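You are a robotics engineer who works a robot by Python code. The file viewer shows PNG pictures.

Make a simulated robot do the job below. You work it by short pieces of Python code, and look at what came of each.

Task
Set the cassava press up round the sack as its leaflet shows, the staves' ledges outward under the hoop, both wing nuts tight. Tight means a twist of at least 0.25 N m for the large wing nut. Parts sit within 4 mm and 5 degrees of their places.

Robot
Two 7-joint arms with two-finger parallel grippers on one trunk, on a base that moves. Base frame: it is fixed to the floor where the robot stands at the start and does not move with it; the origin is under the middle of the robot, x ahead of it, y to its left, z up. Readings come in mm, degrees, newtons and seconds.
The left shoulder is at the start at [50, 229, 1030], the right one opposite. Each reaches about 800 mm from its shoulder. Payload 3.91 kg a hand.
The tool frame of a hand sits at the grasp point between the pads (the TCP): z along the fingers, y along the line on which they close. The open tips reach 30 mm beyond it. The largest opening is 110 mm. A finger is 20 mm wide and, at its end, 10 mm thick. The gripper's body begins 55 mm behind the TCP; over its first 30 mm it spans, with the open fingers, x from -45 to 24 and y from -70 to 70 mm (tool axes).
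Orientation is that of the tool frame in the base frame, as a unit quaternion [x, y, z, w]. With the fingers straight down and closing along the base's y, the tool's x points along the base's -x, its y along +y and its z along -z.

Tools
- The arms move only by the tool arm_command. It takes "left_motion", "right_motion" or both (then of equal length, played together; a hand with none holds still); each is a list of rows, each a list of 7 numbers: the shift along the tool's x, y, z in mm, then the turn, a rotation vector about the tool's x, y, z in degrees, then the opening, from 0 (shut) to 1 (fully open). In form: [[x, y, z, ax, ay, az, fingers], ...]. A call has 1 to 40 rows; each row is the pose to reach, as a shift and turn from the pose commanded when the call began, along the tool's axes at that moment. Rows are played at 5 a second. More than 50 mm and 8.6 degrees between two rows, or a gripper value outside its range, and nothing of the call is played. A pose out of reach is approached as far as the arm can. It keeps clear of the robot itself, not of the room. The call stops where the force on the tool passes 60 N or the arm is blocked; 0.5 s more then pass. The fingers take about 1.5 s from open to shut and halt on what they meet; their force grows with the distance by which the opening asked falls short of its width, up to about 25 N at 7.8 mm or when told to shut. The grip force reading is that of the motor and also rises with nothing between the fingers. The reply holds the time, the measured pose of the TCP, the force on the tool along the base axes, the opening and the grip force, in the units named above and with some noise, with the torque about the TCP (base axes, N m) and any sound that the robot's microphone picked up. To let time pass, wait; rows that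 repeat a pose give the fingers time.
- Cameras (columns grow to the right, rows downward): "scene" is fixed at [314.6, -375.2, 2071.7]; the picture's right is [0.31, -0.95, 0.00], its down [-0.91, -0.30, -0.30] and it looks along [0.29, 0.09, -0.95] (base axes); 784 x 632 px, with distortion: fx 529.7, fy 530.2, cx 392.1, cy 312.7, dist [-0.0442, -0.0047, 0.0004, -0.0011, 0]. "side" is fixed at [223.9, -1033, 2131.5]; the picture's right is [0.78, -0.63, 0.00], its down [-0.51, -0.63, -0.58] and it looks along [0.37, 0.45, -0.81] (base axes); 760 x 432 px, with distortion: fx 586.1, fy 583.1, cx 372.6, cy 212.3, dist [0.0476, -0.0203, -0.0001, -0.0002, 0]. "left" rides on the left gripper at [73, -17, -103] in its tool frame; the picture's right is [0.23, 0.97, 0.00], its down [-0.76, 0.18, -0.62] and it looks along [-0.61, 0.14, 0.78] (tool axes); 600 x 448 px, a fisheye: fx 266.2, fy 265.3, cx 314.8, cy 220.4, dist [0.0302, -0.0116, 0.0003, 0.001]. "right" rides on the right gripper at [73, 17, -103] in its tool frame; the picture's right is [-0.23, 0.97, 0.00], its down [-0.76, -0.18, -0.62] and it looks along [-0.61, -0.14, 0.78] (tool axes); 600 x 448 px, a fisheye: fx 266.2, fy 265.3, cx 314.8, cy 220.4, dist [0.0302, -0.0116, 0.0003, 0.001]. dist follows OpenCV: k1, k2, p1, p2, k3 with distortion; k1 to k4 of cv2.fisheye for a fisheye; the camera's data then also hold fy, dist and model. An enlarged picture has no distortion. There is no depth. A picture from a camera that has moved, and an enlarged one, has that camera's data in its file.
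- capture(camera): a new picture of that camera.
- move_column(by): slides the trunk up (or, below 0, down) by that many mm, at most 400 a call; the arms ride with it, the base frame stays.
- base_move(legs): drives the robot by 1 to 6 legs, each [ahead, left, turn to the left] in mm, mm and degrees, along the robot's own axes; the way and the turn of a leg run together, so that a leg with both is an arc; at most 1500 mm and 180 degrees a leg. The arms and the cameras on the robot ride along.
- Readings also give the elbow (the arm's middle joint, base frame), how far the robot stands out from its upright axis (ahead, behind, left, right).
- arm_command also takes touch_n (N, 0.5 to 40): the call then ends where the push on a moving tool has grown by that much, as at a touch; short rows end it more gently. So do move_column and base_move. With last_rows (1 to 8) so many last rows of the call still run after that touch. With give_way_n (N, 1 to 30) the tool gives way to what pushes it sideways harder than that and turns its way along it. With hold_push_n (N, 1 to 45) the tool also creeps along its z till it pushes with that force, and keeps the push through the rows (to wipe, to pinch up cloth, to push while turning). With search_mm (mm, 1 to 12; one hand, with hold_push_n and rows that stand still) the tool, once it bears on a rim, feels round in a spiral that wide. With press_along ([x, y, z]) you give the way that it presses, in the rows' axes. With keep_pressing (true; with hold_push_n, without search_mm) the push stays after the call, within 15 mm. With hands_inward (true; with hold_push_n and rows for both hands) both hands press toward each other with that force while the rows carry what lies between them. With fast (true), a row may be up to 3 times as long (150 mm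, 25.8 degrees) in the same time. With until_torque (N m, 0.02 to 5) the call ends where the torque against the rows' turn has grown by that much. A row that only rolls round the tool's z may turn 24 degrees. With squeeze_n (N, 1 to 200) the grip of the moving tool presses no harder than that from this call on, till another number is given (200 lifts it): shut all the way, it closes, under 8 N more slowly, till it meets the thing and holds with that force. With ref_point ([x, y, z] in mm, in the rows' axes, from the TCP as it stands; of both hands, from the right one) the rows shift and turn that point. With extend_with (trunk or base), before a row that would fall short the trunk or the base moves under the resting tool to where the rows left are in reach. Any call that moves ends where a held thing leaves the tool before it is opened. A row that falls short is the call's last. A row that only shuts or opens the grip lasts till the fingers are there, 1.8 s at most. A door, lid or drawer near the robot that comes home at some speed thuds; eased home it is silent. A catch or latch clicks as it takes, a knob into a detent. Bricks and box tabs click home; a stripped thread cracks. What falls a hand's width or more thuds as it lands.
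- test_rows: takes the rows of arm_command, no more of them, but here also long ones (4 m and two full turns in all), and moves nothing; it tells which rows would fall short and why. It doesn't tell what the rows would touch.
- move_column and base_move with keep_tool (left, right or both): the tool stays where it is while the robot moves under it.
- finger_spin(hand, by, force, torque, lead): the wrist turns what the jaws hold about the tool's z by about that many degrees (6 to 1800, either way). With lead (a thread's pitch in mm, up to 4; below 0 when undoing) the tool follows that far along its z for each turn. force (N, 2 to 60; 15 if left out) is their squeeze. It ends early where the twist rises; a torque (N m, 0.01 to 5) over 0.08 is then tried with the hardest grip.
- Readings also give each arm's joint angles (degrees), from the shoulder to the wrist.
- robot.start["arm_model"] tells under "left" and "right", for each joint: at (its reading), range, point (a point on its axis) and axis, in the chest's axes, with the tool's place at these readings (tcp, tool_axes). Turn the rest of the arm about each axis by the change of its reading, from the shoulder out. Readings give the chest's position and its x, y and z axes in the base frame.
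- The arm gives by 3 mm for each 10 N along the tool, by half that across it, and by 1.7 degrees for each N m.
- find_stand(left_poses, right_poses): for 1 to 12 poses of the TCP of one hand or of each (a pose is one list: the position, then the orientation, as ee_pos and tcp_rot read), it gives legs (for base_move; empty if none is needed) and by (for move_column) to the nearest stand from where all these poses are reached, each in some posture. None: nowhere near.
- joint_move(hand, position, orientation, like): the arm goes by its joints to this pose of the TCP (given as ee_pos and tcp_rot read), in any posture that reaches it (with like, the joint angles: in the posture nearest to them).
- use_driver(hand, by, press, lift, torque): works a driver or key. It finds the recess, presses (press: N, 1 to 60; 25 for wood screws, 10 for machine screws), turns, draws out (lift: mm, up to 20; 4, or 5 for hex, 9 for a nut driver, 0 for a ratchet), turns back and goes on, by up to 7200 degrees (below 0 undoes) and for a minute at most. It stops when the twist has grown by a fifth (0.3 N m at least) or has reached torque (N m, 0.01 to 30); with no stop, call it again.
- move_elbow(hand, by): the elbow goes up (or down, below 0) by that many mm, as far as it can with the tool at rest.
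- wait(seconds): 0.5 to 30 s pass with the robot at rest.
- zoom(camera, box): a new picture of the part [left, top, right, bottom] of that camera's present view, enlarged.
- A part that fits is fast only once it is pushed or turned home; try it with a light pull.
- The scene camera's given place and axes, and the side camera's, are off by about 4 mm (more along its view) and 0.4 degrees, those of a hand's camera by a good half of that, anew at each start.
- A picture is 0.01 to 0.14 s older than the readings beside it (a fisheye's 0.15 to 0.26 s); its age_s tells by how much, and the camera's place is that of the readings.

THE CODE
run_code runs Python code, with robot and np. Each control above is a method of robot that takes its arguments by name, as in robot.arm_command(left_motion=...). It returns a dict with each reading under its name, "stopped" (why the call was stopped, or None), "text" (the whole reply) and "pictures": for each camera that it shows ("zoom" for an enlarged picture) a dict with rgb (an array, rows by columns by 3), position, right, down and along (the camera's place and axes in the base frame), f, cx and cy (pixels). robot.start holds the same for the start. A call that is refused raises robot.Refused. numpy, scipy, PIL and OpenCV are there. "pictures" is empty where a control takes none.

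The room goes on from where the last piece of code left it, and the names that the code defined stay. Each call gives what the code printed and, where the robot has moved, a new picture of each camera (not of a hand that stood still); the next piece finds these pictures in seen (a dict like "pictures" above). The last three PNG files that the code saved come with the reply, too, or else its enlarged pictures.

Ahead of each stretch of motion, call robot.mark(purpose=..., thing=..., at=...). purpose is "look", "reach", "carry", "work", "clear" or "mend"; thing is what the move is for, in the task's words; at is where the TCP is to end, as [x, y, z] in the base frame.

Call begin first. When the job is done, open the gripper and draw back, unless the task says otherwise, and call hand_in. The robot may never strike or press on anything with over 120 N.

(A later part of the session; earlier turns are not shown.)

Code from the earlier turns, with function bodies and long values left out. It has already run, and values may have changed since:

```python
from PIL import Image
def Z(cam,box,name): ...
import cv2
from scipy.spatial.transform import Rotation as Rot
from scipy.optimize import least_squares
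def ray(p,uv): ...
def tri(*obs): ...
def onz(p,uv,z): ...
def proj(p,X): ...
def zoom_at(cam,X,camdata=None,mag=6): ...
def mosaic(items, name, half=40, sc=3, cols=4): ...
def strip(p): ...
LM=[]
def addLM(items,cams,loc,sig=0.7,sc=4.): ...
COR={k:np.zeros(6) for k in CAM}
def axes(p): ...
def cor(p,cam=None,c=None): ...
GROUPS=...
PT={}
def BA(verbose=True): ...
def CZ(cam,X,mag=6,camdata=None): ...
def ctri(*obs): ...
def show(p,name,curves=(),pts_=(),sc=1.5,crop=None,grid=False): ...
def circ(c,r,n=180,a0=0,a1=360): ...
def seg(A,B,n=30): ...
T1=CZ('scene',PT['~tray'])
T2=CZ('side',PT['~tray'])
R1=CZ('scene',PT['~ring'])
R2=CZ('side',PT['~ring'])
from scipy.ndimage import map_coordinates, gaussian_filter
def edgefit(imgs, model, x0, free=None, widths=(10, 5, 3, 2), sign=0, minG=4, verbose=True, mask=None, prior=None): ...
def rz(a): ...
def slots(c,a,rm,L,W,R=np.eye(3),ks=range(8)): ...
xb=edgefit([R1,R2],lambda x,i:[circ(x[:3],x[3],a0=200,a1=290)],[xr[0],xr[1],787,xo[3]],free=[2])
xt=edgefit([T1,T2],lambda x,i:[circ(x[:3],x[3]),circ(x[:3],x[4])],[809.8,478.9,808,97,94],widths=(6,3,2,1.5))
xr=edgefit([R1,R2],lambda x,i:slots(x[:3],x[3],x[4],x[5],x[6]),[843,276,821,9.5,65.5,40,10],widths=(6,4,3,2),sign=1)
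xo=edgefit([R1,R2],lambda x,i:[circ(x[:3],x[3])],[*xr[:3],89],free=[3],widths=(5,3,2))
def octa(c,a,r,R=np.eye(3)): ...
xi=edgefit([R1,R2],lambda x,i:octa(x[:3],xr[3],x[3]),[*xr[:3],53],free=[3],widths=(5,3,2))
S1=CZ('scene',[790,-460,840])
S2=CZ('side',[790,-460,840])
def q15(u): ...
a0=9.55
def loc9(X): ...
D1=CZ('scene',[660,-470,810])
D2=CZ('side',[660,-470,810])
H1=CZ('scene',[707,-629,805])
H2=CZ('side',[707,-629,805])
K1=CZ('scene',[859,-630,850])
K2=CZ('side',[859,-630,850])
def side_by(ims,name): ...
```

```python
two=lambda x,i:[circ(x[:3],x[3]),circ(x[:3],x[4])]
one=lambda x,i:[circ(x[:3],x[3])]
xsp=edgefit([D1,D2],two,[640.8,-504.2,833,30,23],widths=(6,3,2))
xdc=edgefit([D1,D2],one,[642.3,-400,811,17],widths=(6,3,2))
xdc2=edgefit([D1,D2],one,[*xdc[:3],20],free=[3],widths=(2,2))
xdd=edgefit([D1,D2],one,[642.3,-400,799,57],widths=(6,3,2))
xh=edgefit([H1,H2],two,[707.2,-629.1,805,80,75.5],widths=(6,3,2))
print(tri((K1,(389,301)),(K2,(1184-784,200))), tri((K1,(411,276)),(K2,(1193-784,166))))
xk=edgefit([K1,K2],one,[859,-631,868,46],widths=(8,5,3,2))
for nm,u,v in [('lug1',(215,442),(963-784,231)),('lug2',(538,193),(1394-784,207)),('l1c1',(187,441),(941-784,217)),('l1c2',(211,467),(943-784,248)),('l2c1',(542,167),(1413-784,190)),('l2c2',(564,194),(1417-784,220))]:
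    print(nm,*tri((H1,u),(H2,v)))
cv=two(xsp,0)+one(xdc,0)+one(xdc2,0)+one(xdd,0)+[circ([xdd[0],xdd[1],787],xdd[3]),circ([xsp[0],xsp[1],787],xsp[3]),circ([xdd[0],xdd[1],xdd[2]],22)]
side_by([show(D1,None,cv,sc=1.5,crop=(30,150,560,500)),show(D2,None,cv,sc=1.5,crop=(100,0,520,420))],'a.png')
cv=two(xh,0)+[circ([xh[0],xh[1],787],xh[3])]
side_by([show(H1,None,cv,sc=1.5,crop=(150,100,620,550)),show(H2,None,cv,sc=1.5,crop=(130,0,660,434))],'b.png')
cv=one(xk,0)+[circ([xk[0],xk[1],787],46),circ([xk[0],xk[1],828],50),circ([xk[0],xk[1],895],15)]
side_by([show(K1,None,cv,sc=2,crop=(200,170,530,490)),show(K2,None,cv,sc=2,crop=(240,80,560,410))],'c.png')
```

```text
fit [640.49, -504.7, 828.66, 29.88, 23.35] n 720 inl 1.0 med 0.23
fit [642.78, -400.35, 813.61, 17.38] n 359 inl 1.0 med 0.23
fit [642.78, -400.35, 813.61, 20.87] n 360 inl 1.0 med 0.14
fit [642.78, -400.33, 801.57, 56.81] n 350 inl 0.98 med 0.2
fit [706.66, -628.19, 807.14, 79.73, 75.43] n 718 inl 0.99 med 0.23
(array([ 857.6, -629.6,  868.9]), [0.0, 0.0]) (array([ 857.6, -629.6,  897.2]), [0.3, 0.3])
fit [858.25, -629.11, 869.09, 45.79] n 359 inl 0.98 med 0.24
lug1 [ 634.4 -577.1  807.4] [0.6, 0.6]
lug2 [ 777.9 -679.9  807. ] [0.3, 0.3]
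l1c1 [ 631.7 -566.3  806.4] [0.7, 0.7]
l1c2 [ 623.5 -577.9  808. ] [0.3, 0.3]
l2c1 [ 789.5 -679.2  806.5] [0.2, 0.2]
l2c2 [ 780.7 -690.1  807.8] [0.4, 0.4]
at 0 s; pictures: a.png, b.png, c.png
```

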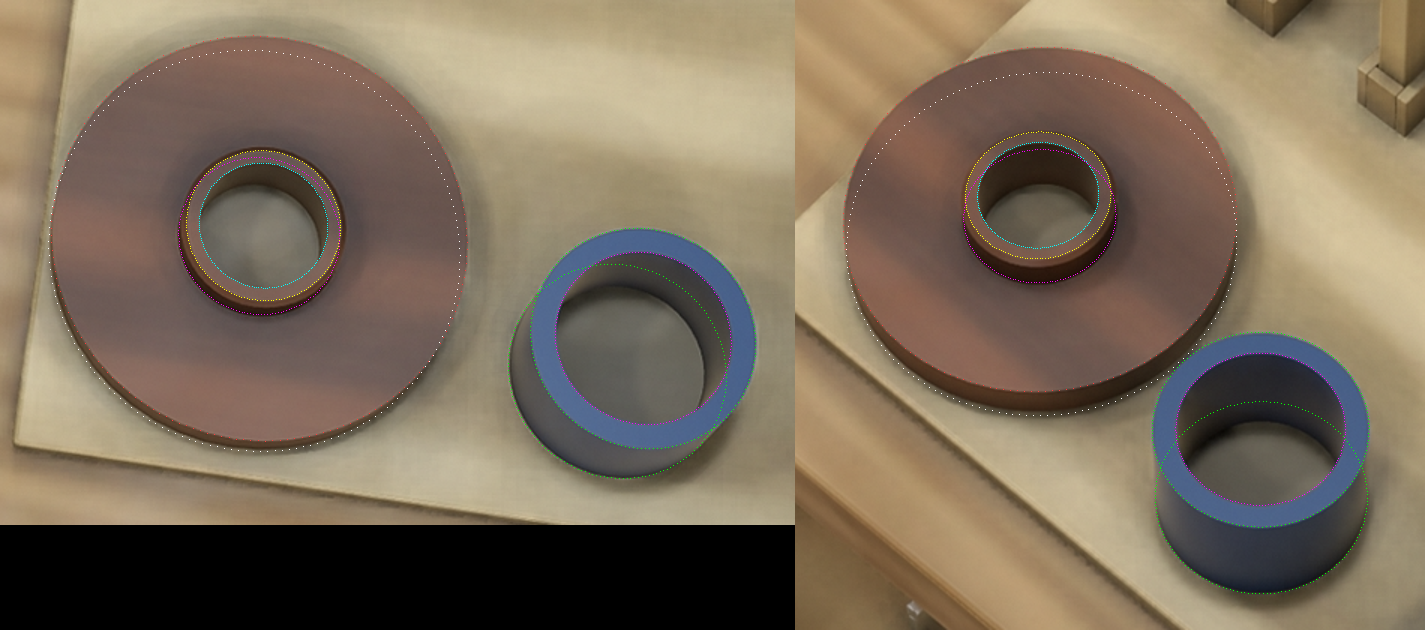

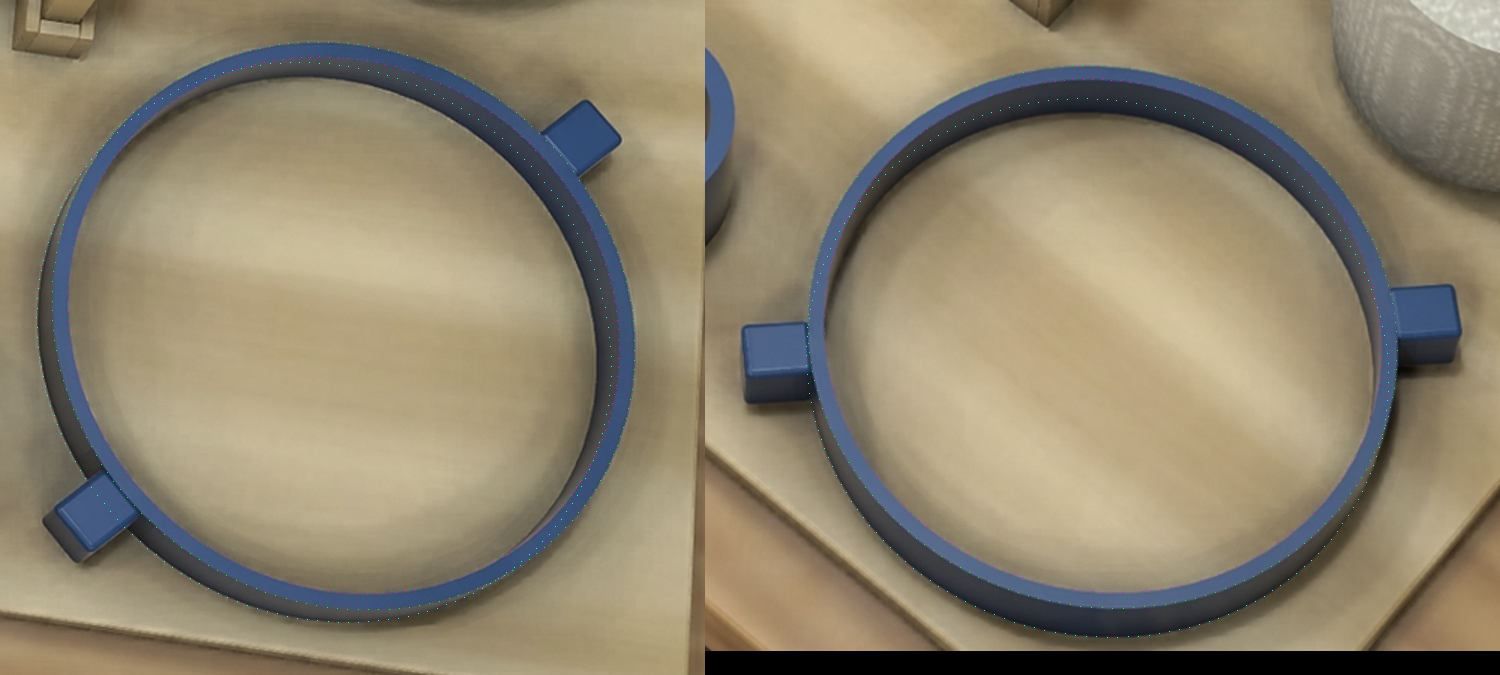

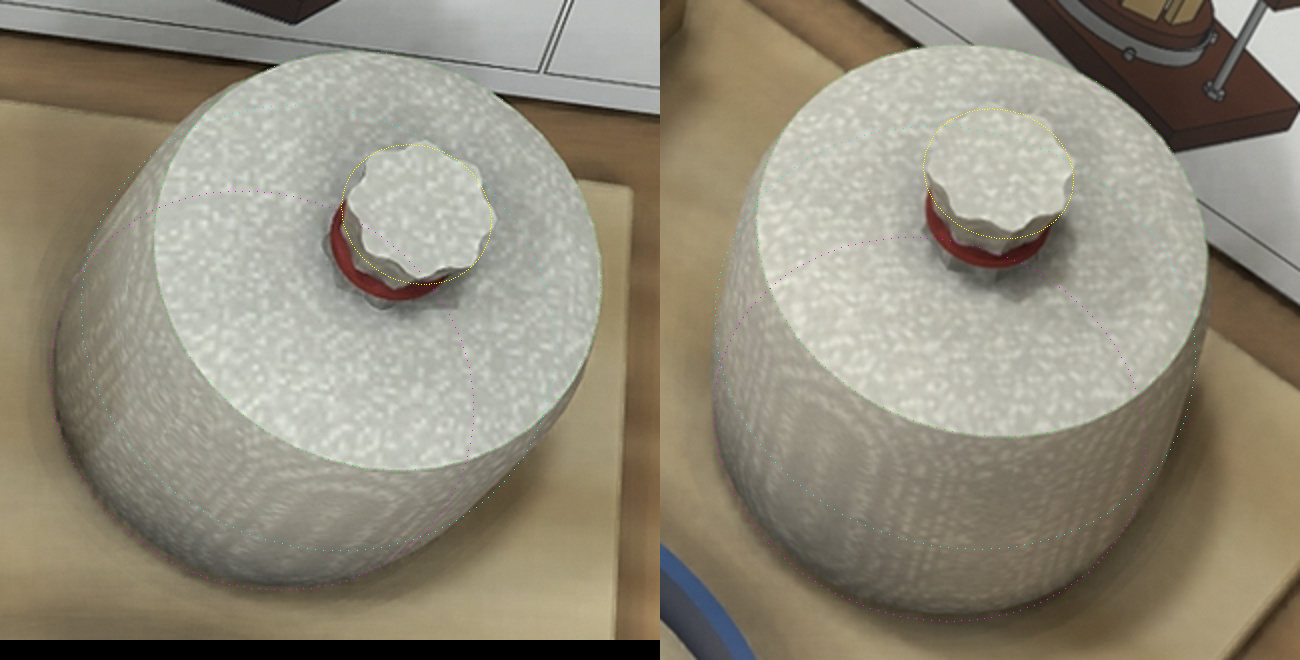

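```python
c=Z("scene",[575,240,645,290],'c.png')
src=np.float32([[486,285],[742,318],[683,449],[429,417]])
cc=Z("scene",[515,230,640,290],'c.png')
Hm=cv2.getPerspectiveTransform(src,np.float32([[50,50],[50+340*3,50],[50+340*3,50+220*3],[50,50+220*3]]))
Image.fromarray(cv2.warpPerspective(cc['rgb'],Hm,(1120,760),flags=cv2.INTER_CUBIC)).save('a.png')
bb=Z("scene",[575,175,680,255],'b.png')
Image.fromarray(bb['rgb']).crop((480,140,760,340)).resize((1120,800),Image.LANCZOS).save('b.png')
N1=CZ('scene',[710,220,800]);N2=CZ('side',[710,220,800]);N3=CZ('left',PT['nut2'],mag=5)
def around(p,X,h,sc,cv=(),pp=()):
    u,v=proj(p,X)[0]; return show(p,None,cv,pp,sc=sc,crop=(u-h,v-h,u+h,v+h))
side_by([around(N1,[712,210,800],125,2.2),around(N2,[712,210,800],125,2.2),show(N3,None,sc=0.9)],'c.png')
```

```text
at 0 s; pictures: a.png, b.png, c.png
```

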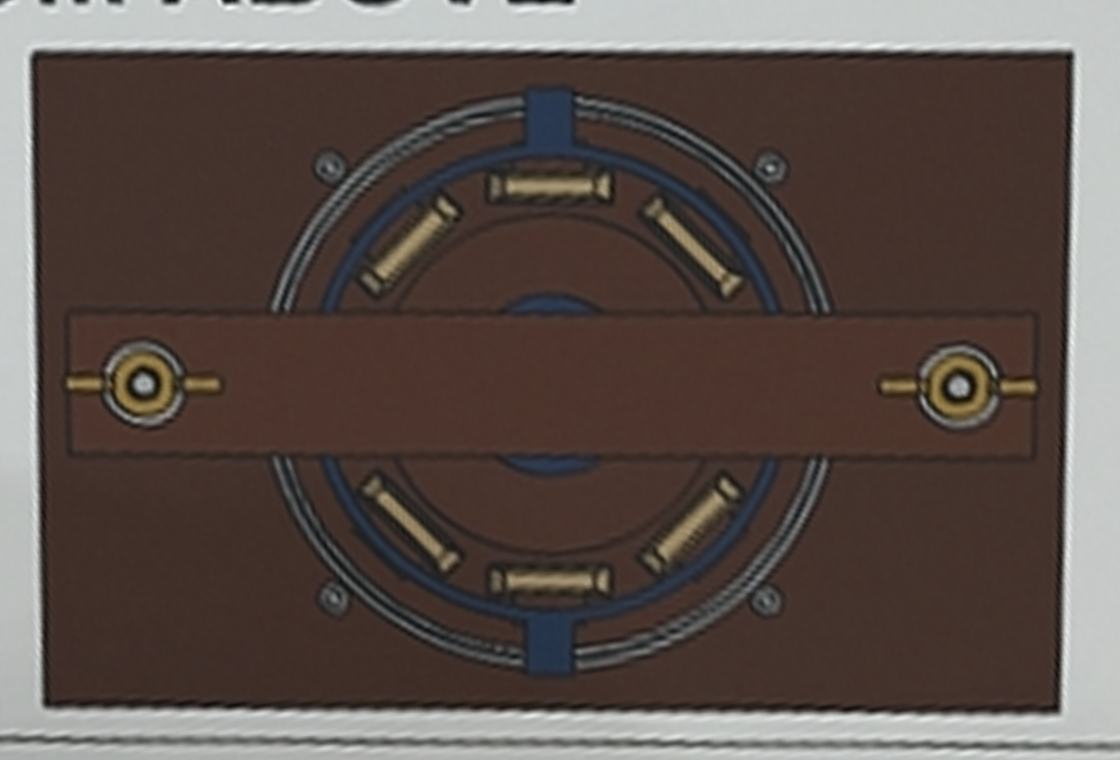

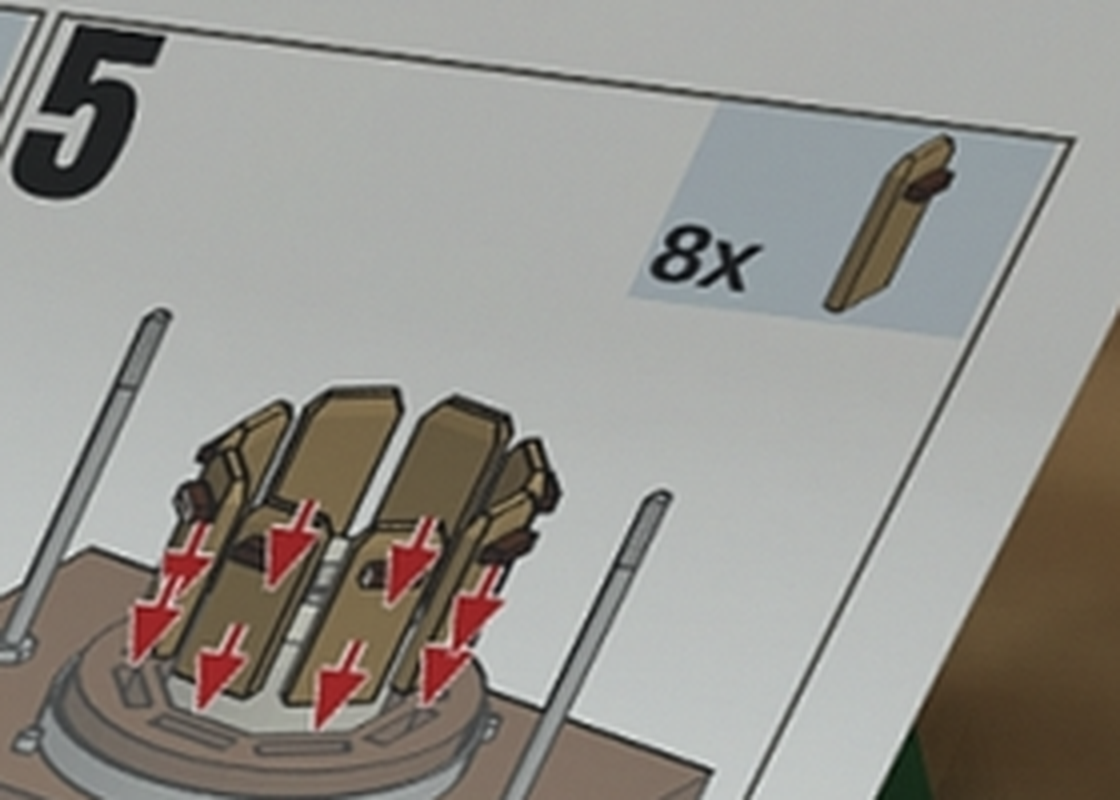

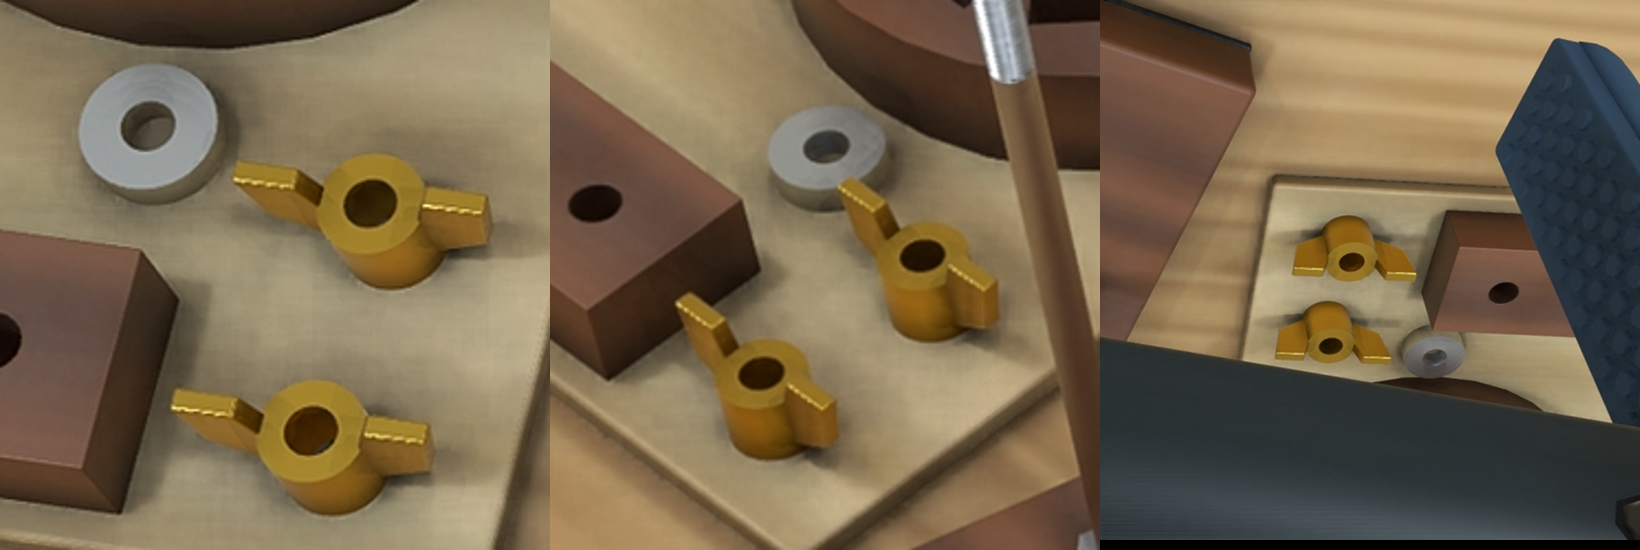

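```python
A1=cor(Z("scene",[100,330,420,590],'a.png'),'scene')
A2=cor(Z("side",[0,130,400,432],'b.png'),'side')
A3=cor(Z("right",[250,0,520,150],'c.png'),'right')
```

```text
at 0 s; pictures: a.png, b.png, c.png
```

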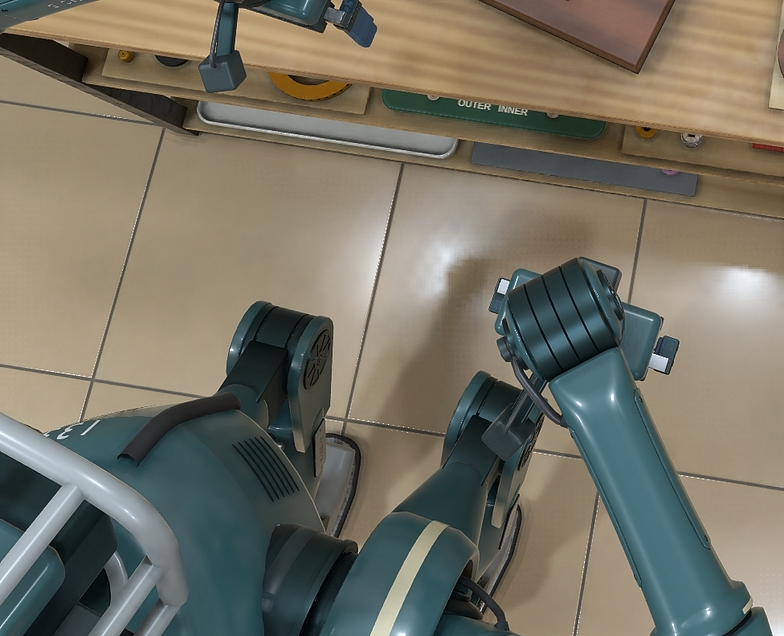

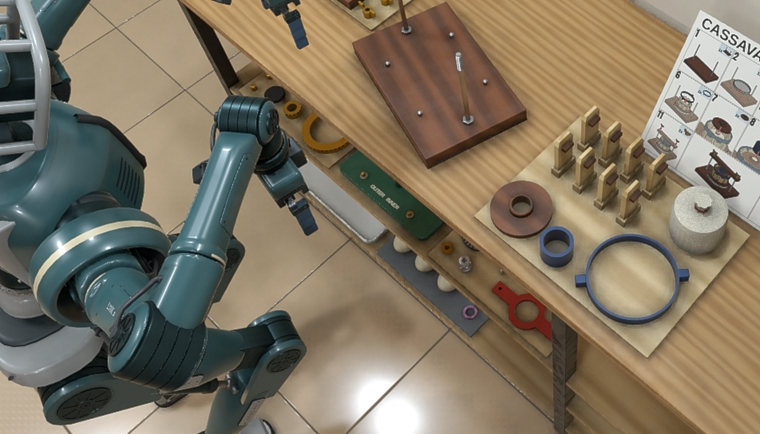

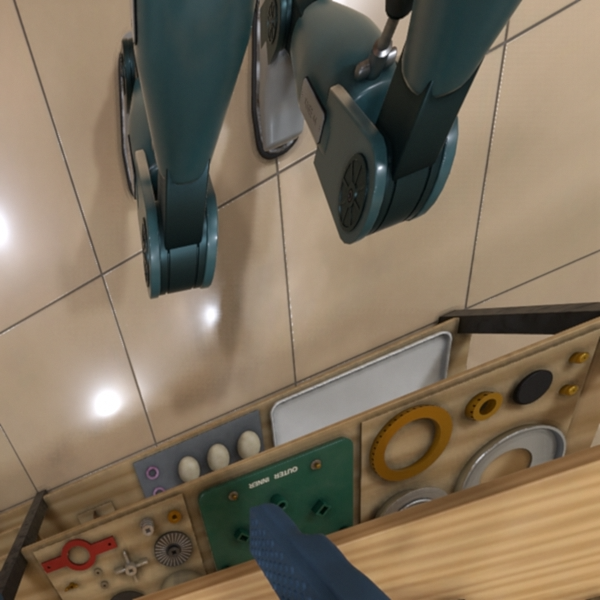

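```python
for nm,ob in [('kneeL',[(A1,(317,357)),(A3,(355,194))]),('kneeR',[(A2,(286,359)),(A3,(147,258))]),('green corner',[(A2,(418,238)),(A3,(199,494))]),('grey corner',[(A1,(696,195)),(A2,(472,337)),(A3,(132,462))]),('mat corner',[(A1,(364,113)),(A3,(360,420))]),('mat2',[(A2,(545,355)),(A3,(25,548))])]:
    X,er=tri(*ob);print(nm,X,loc9(X),er)
for u in [(400,87),(700,139),(100,35)]: X=onz(A1,u,783);print('edge',X,loc9(X))
AM=robot.start['arm_model']
def fk(h,q,full=False):
    m=AM[h]; R=np.eye(3); t=np.zeros(3); P=[];A=[]
    for i in range(7):
        p=R@np.array(m['point'][i])+t; ax=R@np.array(m['axis'][i]); ax/=np.linalg.norm(ax)
        P.append(p);A.append(ax)
        th=np.radians(q[i]-m['at'][i]); K=np.array([[0,-ax[2],ax[1]],[ax[2],0,-ax[0]],[-ax[1],ax[0],0]])
        Ri=np.eye(3)+np.sin(th)*K+(1-np.cos(th))*K@K
        R=Ri@R; t=Ri@(t-p)+p
    tcp=R@np.array(m['tcp'])+t; Rt=R@np.array(m['tool_axes']).T
    return (tcp,Rt,np.array(P),np.array(A)) if full else (tcp,Rt)
def ik(h,X,Rt,q0,it=60):
    q=np.array(q0,float); lo,hi=np.array(AM[h]['range']).T; lo=lo+3;hi=hi-3
    for _ in range(it):
        p,R,P,A=fk(h,q,True)
        e=np.concatenate([X-p,200*Rot.from_matrix(Rt@R.T).as_rotvec()])
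        if np.linalg.norm(e)<0.05: break
        J=np.concatenate([np.cross(A,p-P).T,200*A.T])
        w=np.clip(np.minimum(q-lo,hi-q)/25,0.02,1)
        dq=w*(J.T@np.linalg.solve((J*w)@J.T+100*np.eye(6),e))
        dq=np.degrees(dq); dq*=min(1,10/np.abs(dq).max())
        q=np.clip(q+dq,lo,hi)
    return q,np.linalg.norm(e)
def down(psi):
    # fingers down; psi=0: tool y along +y, camera toward the robot; psi turns about +z
    return rz(psi)@np.diag([-1.,1,-1])
for h in('left','right'):
    q=np.array(AM[h]['at']);best=0
    for e4 in np.arange(2,40,2):
        q[3]=e4;p,R,P,A=fk(h,q,True);print(h,e4,round(np.linalg.norm(P[5]-P[1])),end='; ')
    print()
print(robot.find_stand(left_poses=[[716,460,830,0,1,0,0],[773,266,840,0,1,0,0],[600,-60,850,0,1,0,0]]))
print(robot.find_stand(right_poses=[[858,-629,905,0,1,0,0],[693,-59,940,0,1,0,0]]))
```

```text
kneeL [168.2  94.  422.2] [181.4  64.8 422.2] [1.1, 1.1]
kneeR [ 163.7 -190.9  409.2] [ 129.7 -215.4  409.2] [0.4, 0.4]
green corner [ 526.8 -149.2  444.9] [ 494.8 -234.5  444.9] [1.9, 1.9]
grey corner [ 544.8 -273.9   66. ] [ 491.8 -360.5   66. ] [1.6, 3.0, 3.9]
mat corner [473.  168.  393.7] [494.3  87.2 393.7] [1.5, 1.5]
mat2 [ 574.2 -537.9  435.2] [ 477.  -625.7  435.2] [10.0, 10.0]
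edge [473.1  16.5 783. ] [469.3 -62.3 783. ]
edge [ 517.6 -296.4  783. ] [ 461.3 -378.1  783. ]
edge [427.6 336.9 783. ] [477.6 261.2 783. ]
left 2 611; left 4 611; left 6 611; left 8 611; left 10 611; left 12 611; left 14 610; left 16 610; left 18 609; left 20 608; left 22 606; left 24 605; left 26 603; left 28 602; left 30 600; left 32 597; left 34 595; left 36 593; left 38 590; 
right 2 611; right 4 611; right 6 611; right 8 611; right 10 611; right 12 611; right 14 610; right 16 610; right 18 609; right 20 608; right 22 607; right 24 605; right 26 603; right 28 602; right 30 600; right 32 597; right 34 595; right 36 593; right 38 590; 
{'stopped': None, 'text': 'legs: [[150.0, 75.0, 0.0], [0.0, 0.0, -30.0]]\nby: 0.0', 'legs': [[150.0, 75.0, 0.0], [0.0, 0.0, -30.0]], 'by': 0.0, 'pictures': {}}
{'stopped': None, 'text': 'legs: [[225.0, -375.0, 0.0], [0.0, 0.0, 60.0]]\nby: 0.0', 'legs': [[225.0, -375.0, 0.0], [0.0, 0.0, 60.0]], 'by': 0.0, 'pictures': {}}
at 0 s; pictures: scene, side
```

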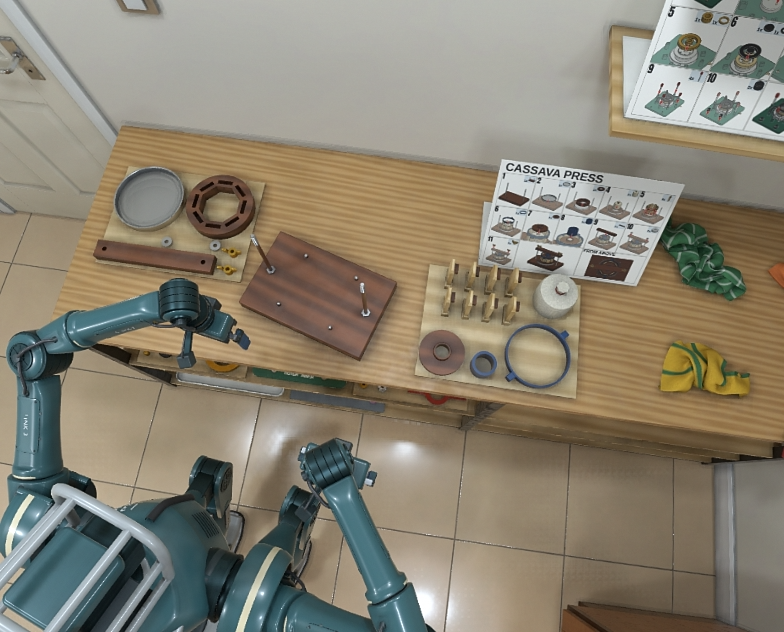

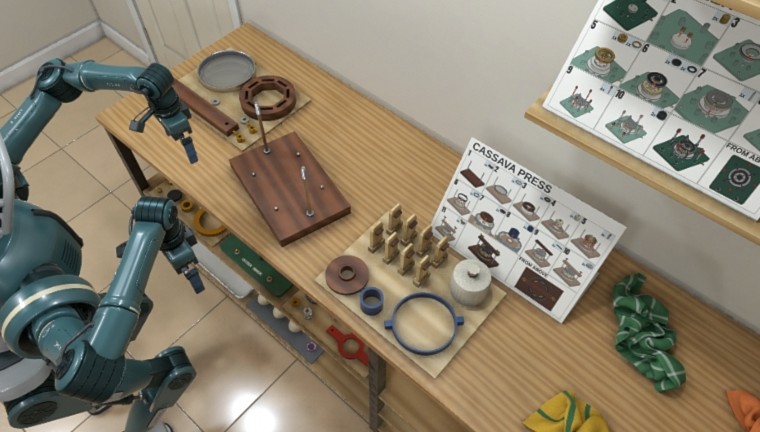

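```python
def W(u,v,z=0): return rz(a0)@np.array([u,v,z],float)
C0=np.mean([PT[k] for k in('pinFL','pinFR','pinNL','pinNR')],0); dR=PT['rodL_top']-PT['rodR_top']
aB=np.degrees(np.arctan2(dR[1],dR[0]))-90
print(C0,(PT['rodL_top']+PT['rodR_top'])/2,aB)
def chk(h,stand,X,psi,q0=None):
    b,hd,zs=stand; Rb=rz(hd)
    Xl=Rb.T@(np.array(X,float)-np.array([b[0],b[1],zs])); Rl=Rb.T@down(psi)
    q,e=ik(h,Xl,Rl,AM[h]['at'] if q0 is None else q0,200)
    sh=np.array([50,229 if h=='left' else -229,0])
    return q,e,np.linalg.norm(Xl+[0,0,190]-sh)
SA=(W(215,-50),a0,1110); SB=(W(215,-220),a0,1110)
print(SA,SB)
for psi in(90+a0,-90+a0):
    q=None
    for nm,X,dp in[('tray',W(783,336,822),0),('hi',W(700,100,1075),0),('place',C0+rz(aB)@[-94,0,25],aB-a0),('ring',W(807,134,835),0),('ringplace',C0+rz(aB)@[-71,0,40],aB-a0)]:
        if q is None:
            for s in np.linspace(0,1,6): q,e,dd=chk('left',SA,X,a0+(psi-a0)*s,q)
        q,e,dd=chk('left',SA,X,psi+dp,q); print(psi,nm,q,round(e,1),round(dd))
```

```text
[692.7 -59.4 827.2] [ 692.9  -59.5 1015.4] -7.267420297466245
(array([220.3, -13.6,   0. ]), 9.55, 1110) (array([ 248.5, -181.3,    0. ]), 9.55, 1110)
99.55 tray [ 80.7  45.7 -92.9  59.2 -90.7  78.5 -76.2] 0.0 550
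99.55 hi [106.1  33.  -85.   87.5 -76.7 104.2 -33.3] 0.0 468
99.55 place [ 82.8  -1.1 -94.9  89.9 -97.2  85.2 -15.2] 0.0 460
99.55 ring [ 82.7  24.3 -93.3  59.1 -92.5  81.2 -54.8] 0.0 550
99.55 ringplace [ 84.7  -2.6 -93.9  84.6 -94.9  85.9 -19.3] 0.0 478
-80.45 tray [  93.6   51.1 -115.1   77.7  -90.    61.8 -169. ] 258.5 550
-80.45 hi [  93.8   31.1  -66.9   90.4  -86.4  112.  -169. ] 141.5 468
-80.45 place [  98.5   -2.3 -110.7   93.   -85.4   68.5 -169. ] 86.5 460
-80.45 ring [  90.    28.5 -106.6   72.6  -90.    69.8 -169. ] 197.3 550
-80.45 ringplace [  88.2    0.2  -97.5   88.5  -95.1   81.8 -169. ] 102.9 478
at 0 s; pictures: none, as the robot has not moved
```

```python
LOG=[]
LAST=robot.start
def rec(r,show_=True):
    global LAST
    LAST=r; LOG.append({k:v for k,v in r.items() if k not in('pictures',)})
    if show_: print(r['text'])
    return r
gT=np.array([xt[0],xt[1],0])+rz(a0)@[-93.75,0,822]
robot.mark(purpose='reach',thing='tray',at=gT.tolist())
r=rec(robot.move_column(by=80))
r=rec(robot.base_move(legs=[[221,-60,9.5]]))
```

```text
time: 1.5
left_ee_pos: [479.0, 46.9, 1132.5]
left_tcp_rot: [0.0, 1.0, -0.001, 0.0]
left_force: [-0.8, -0.5, 0.2]
left_ft_torque: [-0.02, 0.04, 0.04]
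left_width: 109.9
left_grasp_force: 0.2
left_joint angles: [114.2, 15.4, -86.7, 73.9, -69.7, 105.4, -118.0]
left_elbow: [326.6, 291.4, 1237.3]
right_ee_pos: [311.0, -277.5, 1127.9]
right_tcp_rot: [0.0, 1.0, 0.0, -0.001]
right_force: [0.5, -0.7, 0.5]
right_ft_torque: [-0.02, -0.01, 0.04]
right_width: 110.0
right_grasp_force: 0.0
right_joint angles: [-6.8, 124.4, 35.6, 120.9, -47.4, 92.2, -135.1]
right_elbow: [87.4, -478.3, 1291.8]
trunk travel left (down, up): [-330.0, 173.0]
robot x, y, heading: [2.0, 1.5, 0.4]
stands out: [525.0, 295.0, 355.0, 552.0]
chest position: [0.5, -1.1, 1111.0]
chest axes: [[1.0, 0.0, -0.0002], [0.0, 1.0, 0.0001], [0.0002, -0.0001, 1.0]]
time: 7.7
left_ee_pos: [656.7, 77.5, 1133.1]
left_tcp_rot: [-0.072, 0.997, 0.0, 0.001]
left_force: [-0.8, 0.0, -0.1]
left_ft_torque: [-0.04, 0.01, 0.01]
left_width: 109.9
left_grasp_force: 0.0
left_joint angles: [114.2, 15.4, -86.6, 73.9, -69.7, 105.4, -118.0]
left_elbow: [471.5, 296.8, 1236.5]
right_ee_pos: [536.6, -267.5, 1128.2]
right_tcp_rot: [-0.072, 0.997, 0.0, 0.0]
right_force: [0.0, 0.1, -0.5]
right_ft_torque: [0.03, -0.02, 0.01]
right_width: 110.0
right_grasp_force: 0.1
right_joint angles: [-6.8, 124.4, 35.6, 120.8, -47.3, 92.3, -135.1]
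right_elbow: [346.8, -495.9, 1290.1]
trunk travel left (down, up): [-331.0, 172.0]
robot x, y, heading: [192.6, -40.4, 8.1]
stands out: [524.0, 295.0, 355.0, 552.0]
chest position: [189.5, -37.4, 1110.6]
chest axes: [[0.9895, 0.1443, 0.0], [-0.1443, 0.9895, 0.0], [0.0, 0.0, 1.0]]
stops so far: 1
stopped in leg 1: the robot was blocked (the scanner: something stands in the base's way); the commanded pose is now the measured one
at 8 s; pictures: scene, right, left, side
```

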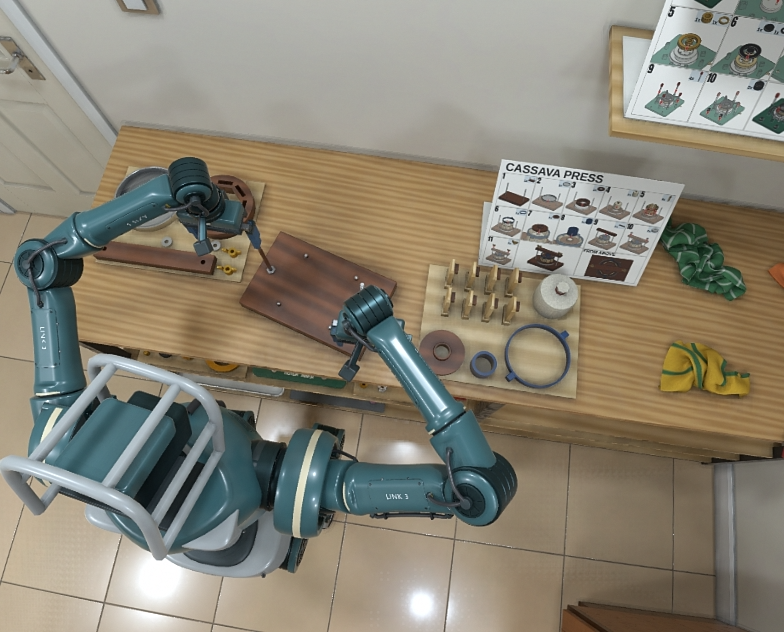

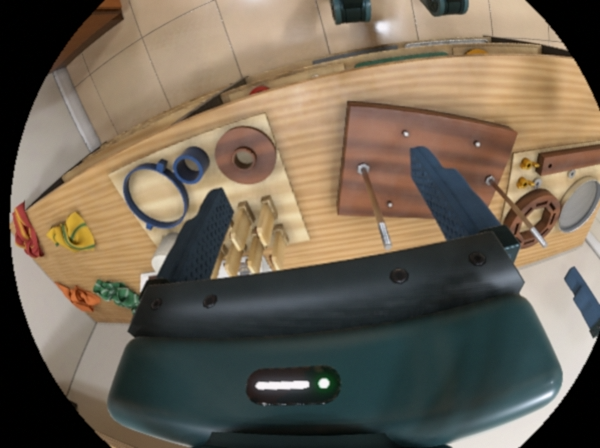

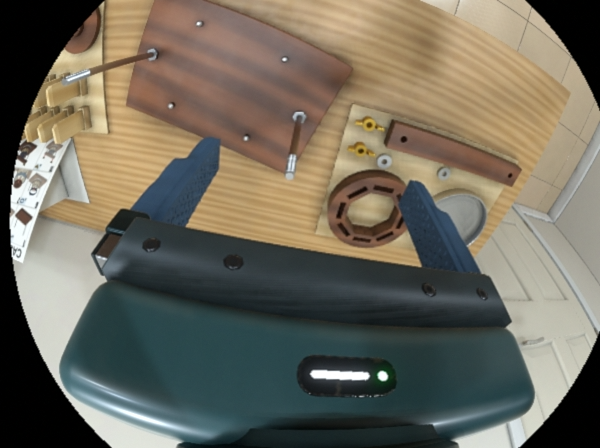

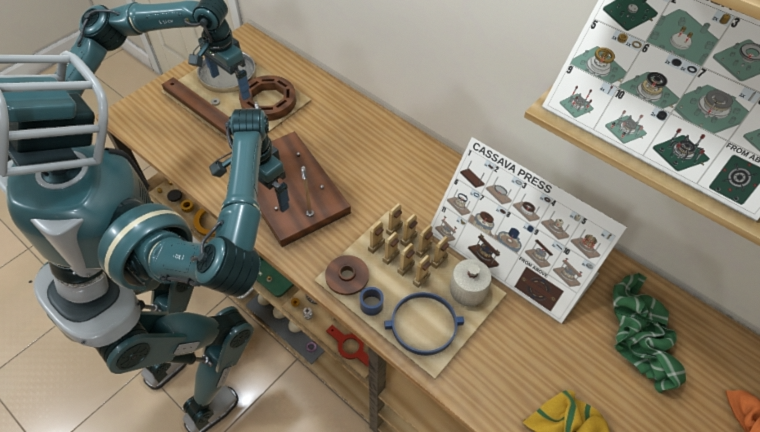

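```python
def pose(r,h): return np.array(r[h+'_ee_pos'],float),Rot.from_quat(r[h+'_tcp_rot']).as_matrix()
def fkw(r,h):
    p,R=fk(h,r[h+'_joint angles']); A=np.array(r['chest axes'],float).T
    return A@p+np.array(r['chest position']),A@R
for rr,pics in((robot.start,robot.start['pictures']),(LAST,seen)):
    for h in('left','right'):
        p,R=pose(rr,h); cd=pics[h]
        print(h,np.round(R.T@(cd['position']-p),2).tolist(),np.round((R.T@axes(cd)).T.ravel(),4).tolist(),fkw(rr,h)[0]-p)
RAD={'rodL_top':4.2,'rodR_top':4.2,'pinFL':2.0,'pinFR':2.0,'pinNL':2.0,'pinNR':2.0,'wash1':5.4,'wash2':5.4,'nut1':5.2,'nut2':5.2,'barL':6.0,'barR':6.0}
def look(cam,names,name='a.png',half=25,sc=4,cols=6,mag=6):
    cd=strip(robot.capture(camera=cam)['pictures'][cam]); items=[]
    for k in names:
        z=zoom_at(cam,PT[k],cor(cd,cam),mag); items.append((k,z,proj(cor(z,cam),PT[k])[0]))
    if name: mosaic(items,name,half=half,sc=sc,cols=cols)
    return items
iL=look('left',['rodL_top','rodR_top','pinFL','pinFR','pinNL','pinNR','wash1','wash2','nut1','nut2','barL','barR'],'a.png',half=50,sc=2)
iR=look('right',['rodL_top','rodR_top','pinFR','pinNL','pinNR','nut1','nut2','barR','matR_NL','matR_NR'],'b.png',half=50,sc=2)
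```

```text
left [74.6, -15.81, -102.57] [0.2272, 0.9739, -0.0018, -0.7614, 0.1764, -0.6239, -0.6072, 0.1431, 0.7815] [-0.7  1.7  1. ]
right [75.91, 17.7, -105.25] [-0.228, 0.9737, -0.0006, -0.7592, -0.1782, -0.626, -0.6096, -0.1423, 0.7798] [-1.6  1.   1.8]
left [74.13, -15.8, -103.15] [0.2273, 0.9738, -0.0003, -0.7643, 0.1782, -0.6198, -0.6035, 0.1411, 0.7848] [-0.5  0.8 -0.3]
right [73.4, 17.83, -102.1] [-0.2273, 0.9738, -0.0014, -0.7609, -0.1785, -0.6239, -0.6078, -0.1407, 0.7815] [-0.1  0.3 -0.6]
at 8 s; pictures: a.png, b.png
```

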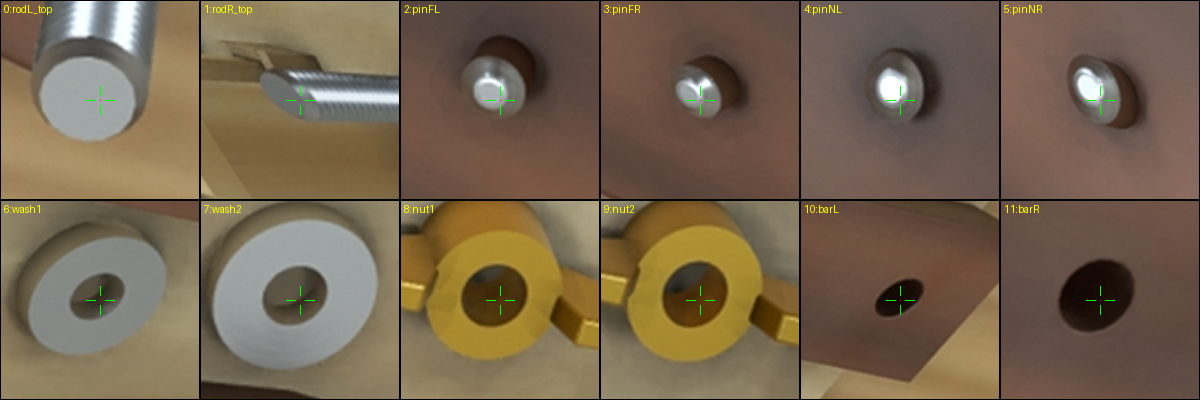

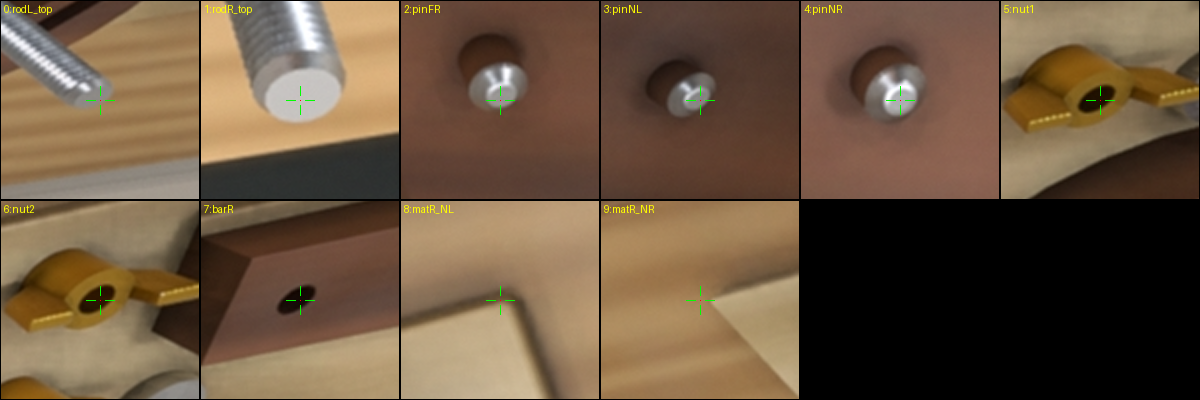

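```python
def orth(R):
    U,_,Vt=np.linalg.svd(R); return U@Vt
MT={'left':(np.array([73.4,-17,-103.]),orth(np.array([[0.2275,0.9738,0],[-0.7615,0.1779,-0.6233],[-0.607,0.1418,0.782]]).T)),
    'right':(np.array([73.4,17,-103.]),orth(np.array([[-0.2275,0.9738,0],[-0.7615,-0.1779,-0.6233],[-0.607,-0.1418,0.782]]).T))}
def remount(p,h,P,sid=None):
    q=dict(p); q['position']=P[0]+P[1]@MT[h][0]; q['right'],q['down'],q['along']=(P[1]@MT[h][1]).T; q['sid']=sid; return q
for i,l in enumerate(LM):
    if l[1] in('left','right'): LM[i]=(l[0],l[1],remount(l[2],l[1],pose(robot.start,l[1]),(l[1],0.0)),l[3],l[4])
n0=len(LM)
addLM(iL,['left']*12,[(88,98),(82,92),(88,90),(91,90),(90,87),(87,86),(97,96),(95,95),(95,95),(95,94),(99,98),(97,95)],sig=0.7,sc=2.)
addLM(iR,['right']*10,[(93,96),(103,95),(102,93),(95,99),(101,98),(97,99),(97,99),(97,99),None,None],sig=0.7,sc=2.)
for i in range(n0,len(LM)):
    l=LM[i]; LM[i]=(l[0],l[1],remount(l[2],l[1],pose(LAST,l[1]),(l[1],LAST['time'])),l[3],l[4])
SN={}
def BA(verbose=True):
    names=sorted({l[0] for l in LM if not isinstance(l[0],tuple)})
    sids=sorted({l[2].get('sid') for l in LM if l[2].get('sid')})
    X0=[PT[k] if k in PT else tri(*[(l[2],l[3]) for l in LM if l[0]==k])[0] for k in names]
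    cams=['scene','side','left','right']; nP=28+3*len(names)
    x0=np.concatenate([np.concatenate([COR[c] for c in cams]),[261,-1055,np.radians(9.55),402],np.ravel(X0)]+[SN.get(s,np.zeros(6)) for s in sids])
    RR=[axes(l[2]) for l in LM]
    def unpack(x):
        return {c:x[6*i:6*i+6] for i,c in enumerate(cams)},x[24:28],{k:x[28+3*i:31+3*i] for i,k in enumerate(names)},{s:x[nP+6*i:nP+6*i+6] for i,s in enumerate(sids)}
    def res(x,det=False):
        C,g,P,S=unpack(x); r=[];dd=[]; cache={}
        ee=g[3]*np.array([-np.sin(g[2]),np.cos(g[2]),0]);nn=g[3]*np.array([np.cos(g[2]),np.sin(g[2]),0])
        for (k,cam,p,uv,s),R in zip(LM,RR):
            X=np.array([g[0],g[1],0])+ee*k[1]+nn*k[2] if isinstance(k,tuple) else P[k]
            key=(cam,p.get('sid'))
            if key not in cache:
                c=C[cam]+(S[key[1]] if key[1] else 0); cache[key]=(c[:3],Rot.from_rotvec(np.radians(c[3:])).as_matrix())
            t,dR=cache[key]; Y=dR.T@(R.T@(X-p['position'])-t)
            er=p['f']*Y[:2]/Y[2]+[p['cx'],p['cy']]-uv
            r+=list(er/s); dd.append((k,key,er))
        for c in cams:
            sp,sa=(3,0.3) if c in('scene','side') else (1.5,0.2)
            r+=list(C[c][:3]/np.array([sp,sp,sp*1.5]))+list(C[c][3:]/sa)
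        for s in sids: r+=list(S[s][:3]/0.4)+list(S[s][3:]/0.08)
        for gr in GROUPS:
            zz=np.array([P[k][2] for k in gr if k in P]); r+=list((zz-zz.mean())/0.2)
        return dd if det else np.array(r)
    s=least_squares(res,x0,loss='soft_l1',f_scale=2.,x_scale='jac')
    C,g,P,S=unpack(s.x); COR.update(C); PT.update(P); SN.update(S)
    if verbose:
        cov=np.linalg.inv(s.jac.T@s.jac); sd=np.sqrt(np.diag(cov))
        for i,c in enumerate(cams): print(c,np.round(C[c],2).tolist(),'+-',np.round(sd[6*i:6*i+6],2).tolist())
        print('grid',g[:2],np.degrees(g[2]),g[3])
        for i,k in enumerate(names):
            if k[0] in 'rpwnb' or k in('cNL','matR_NL'): print(k,P[k],sd[28+3*i:31+3*i])
        for q in sids[-8:]: print(q,np.round(S[q],2).tolist())
        print([(k,c,np.round(e,1).tolist()) for k,c,e in res(s.x,True) if np.abs(e).max()>1.5])
BA()
```

```text
scene [-1.7, 2.68, 1.66, 0.19, 0.32, 0.19] +- [1.23, 1.52, 2.06, 0.08, 0.05, 0.09]
side [-2.91, -2.94, 0.22, 0.04, -0.04, 0.16] +- [1.94, 1.54, 2.43, 0.06, 0.07, 0.09]
left [-1.39, 2.15, 0.58, -0.14, 0.25, -0.19] +- [1.13, 1.17, 1.29, 0.09, 0.09, 0.1]
right [-0.42, -0.57, -0.85, 0.17, 0.18, 0.09] +- [1.08, 1.11, 1.36, 0.1, 0.09, 0.1]
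grid [  264.5 -1055.6] 9.514628869574421 402.2583068259732
barL [635.5 517.  813.7] [1.8 1.6 1.3]
barR [680.3 251.9 813.7] [1.6 1.4 1.3]
cNL [608.5 120.4 814.9] [1.6 1.4 1.5]
matR_NL [ 572.3 -354.1  787.8] [1.6 1.2 1.4]
nut1 [733.3 195.  806.9] [1.6 1.3 1.2]
nut2 [684.2 186.7 806.9] [1.6 1.3 1.2]
pinFL [775.5   2.  828.2] [1.6 1.3 1.2]
pinFR [ 757.2 -140.7  827.9] [1.6 1.2 1.2]
pinNL [632.7  20.3 828.1] [1.5 1.2 1.2]
pinNR [ 614.4 -122.5  828.1] [1.5 1.1 1.2]
rodL_top [ 712.    73.3 1016.2] [1.4 1.2 1.2]
rodR_top [ 677.8 -193.8 1016.3] [1.4 1.1 1.1]
wash1 [709.5 377.9 796.9] [1.7 1.5 1.3]
wash2 [738.6 249.2 796.9] [1.7 1.4 1.3]
('left', 0.0) [-0.24, 0.26, -0.29, -0.06, 0.02, 0.04]
('left', 7.7) [0.14, -0.13, 0.31, 0.04, 0.02, -0.08]
('right', 0.0) [0.01, -0.01, -0.06, 0.03, 0.0, 0.01]
('right', 7.7) [-0.04, -0.03, 0.03, -0.01, 0.03, 0.0]
[]
at 8 s; pictures: none, as the robot has not moved
```

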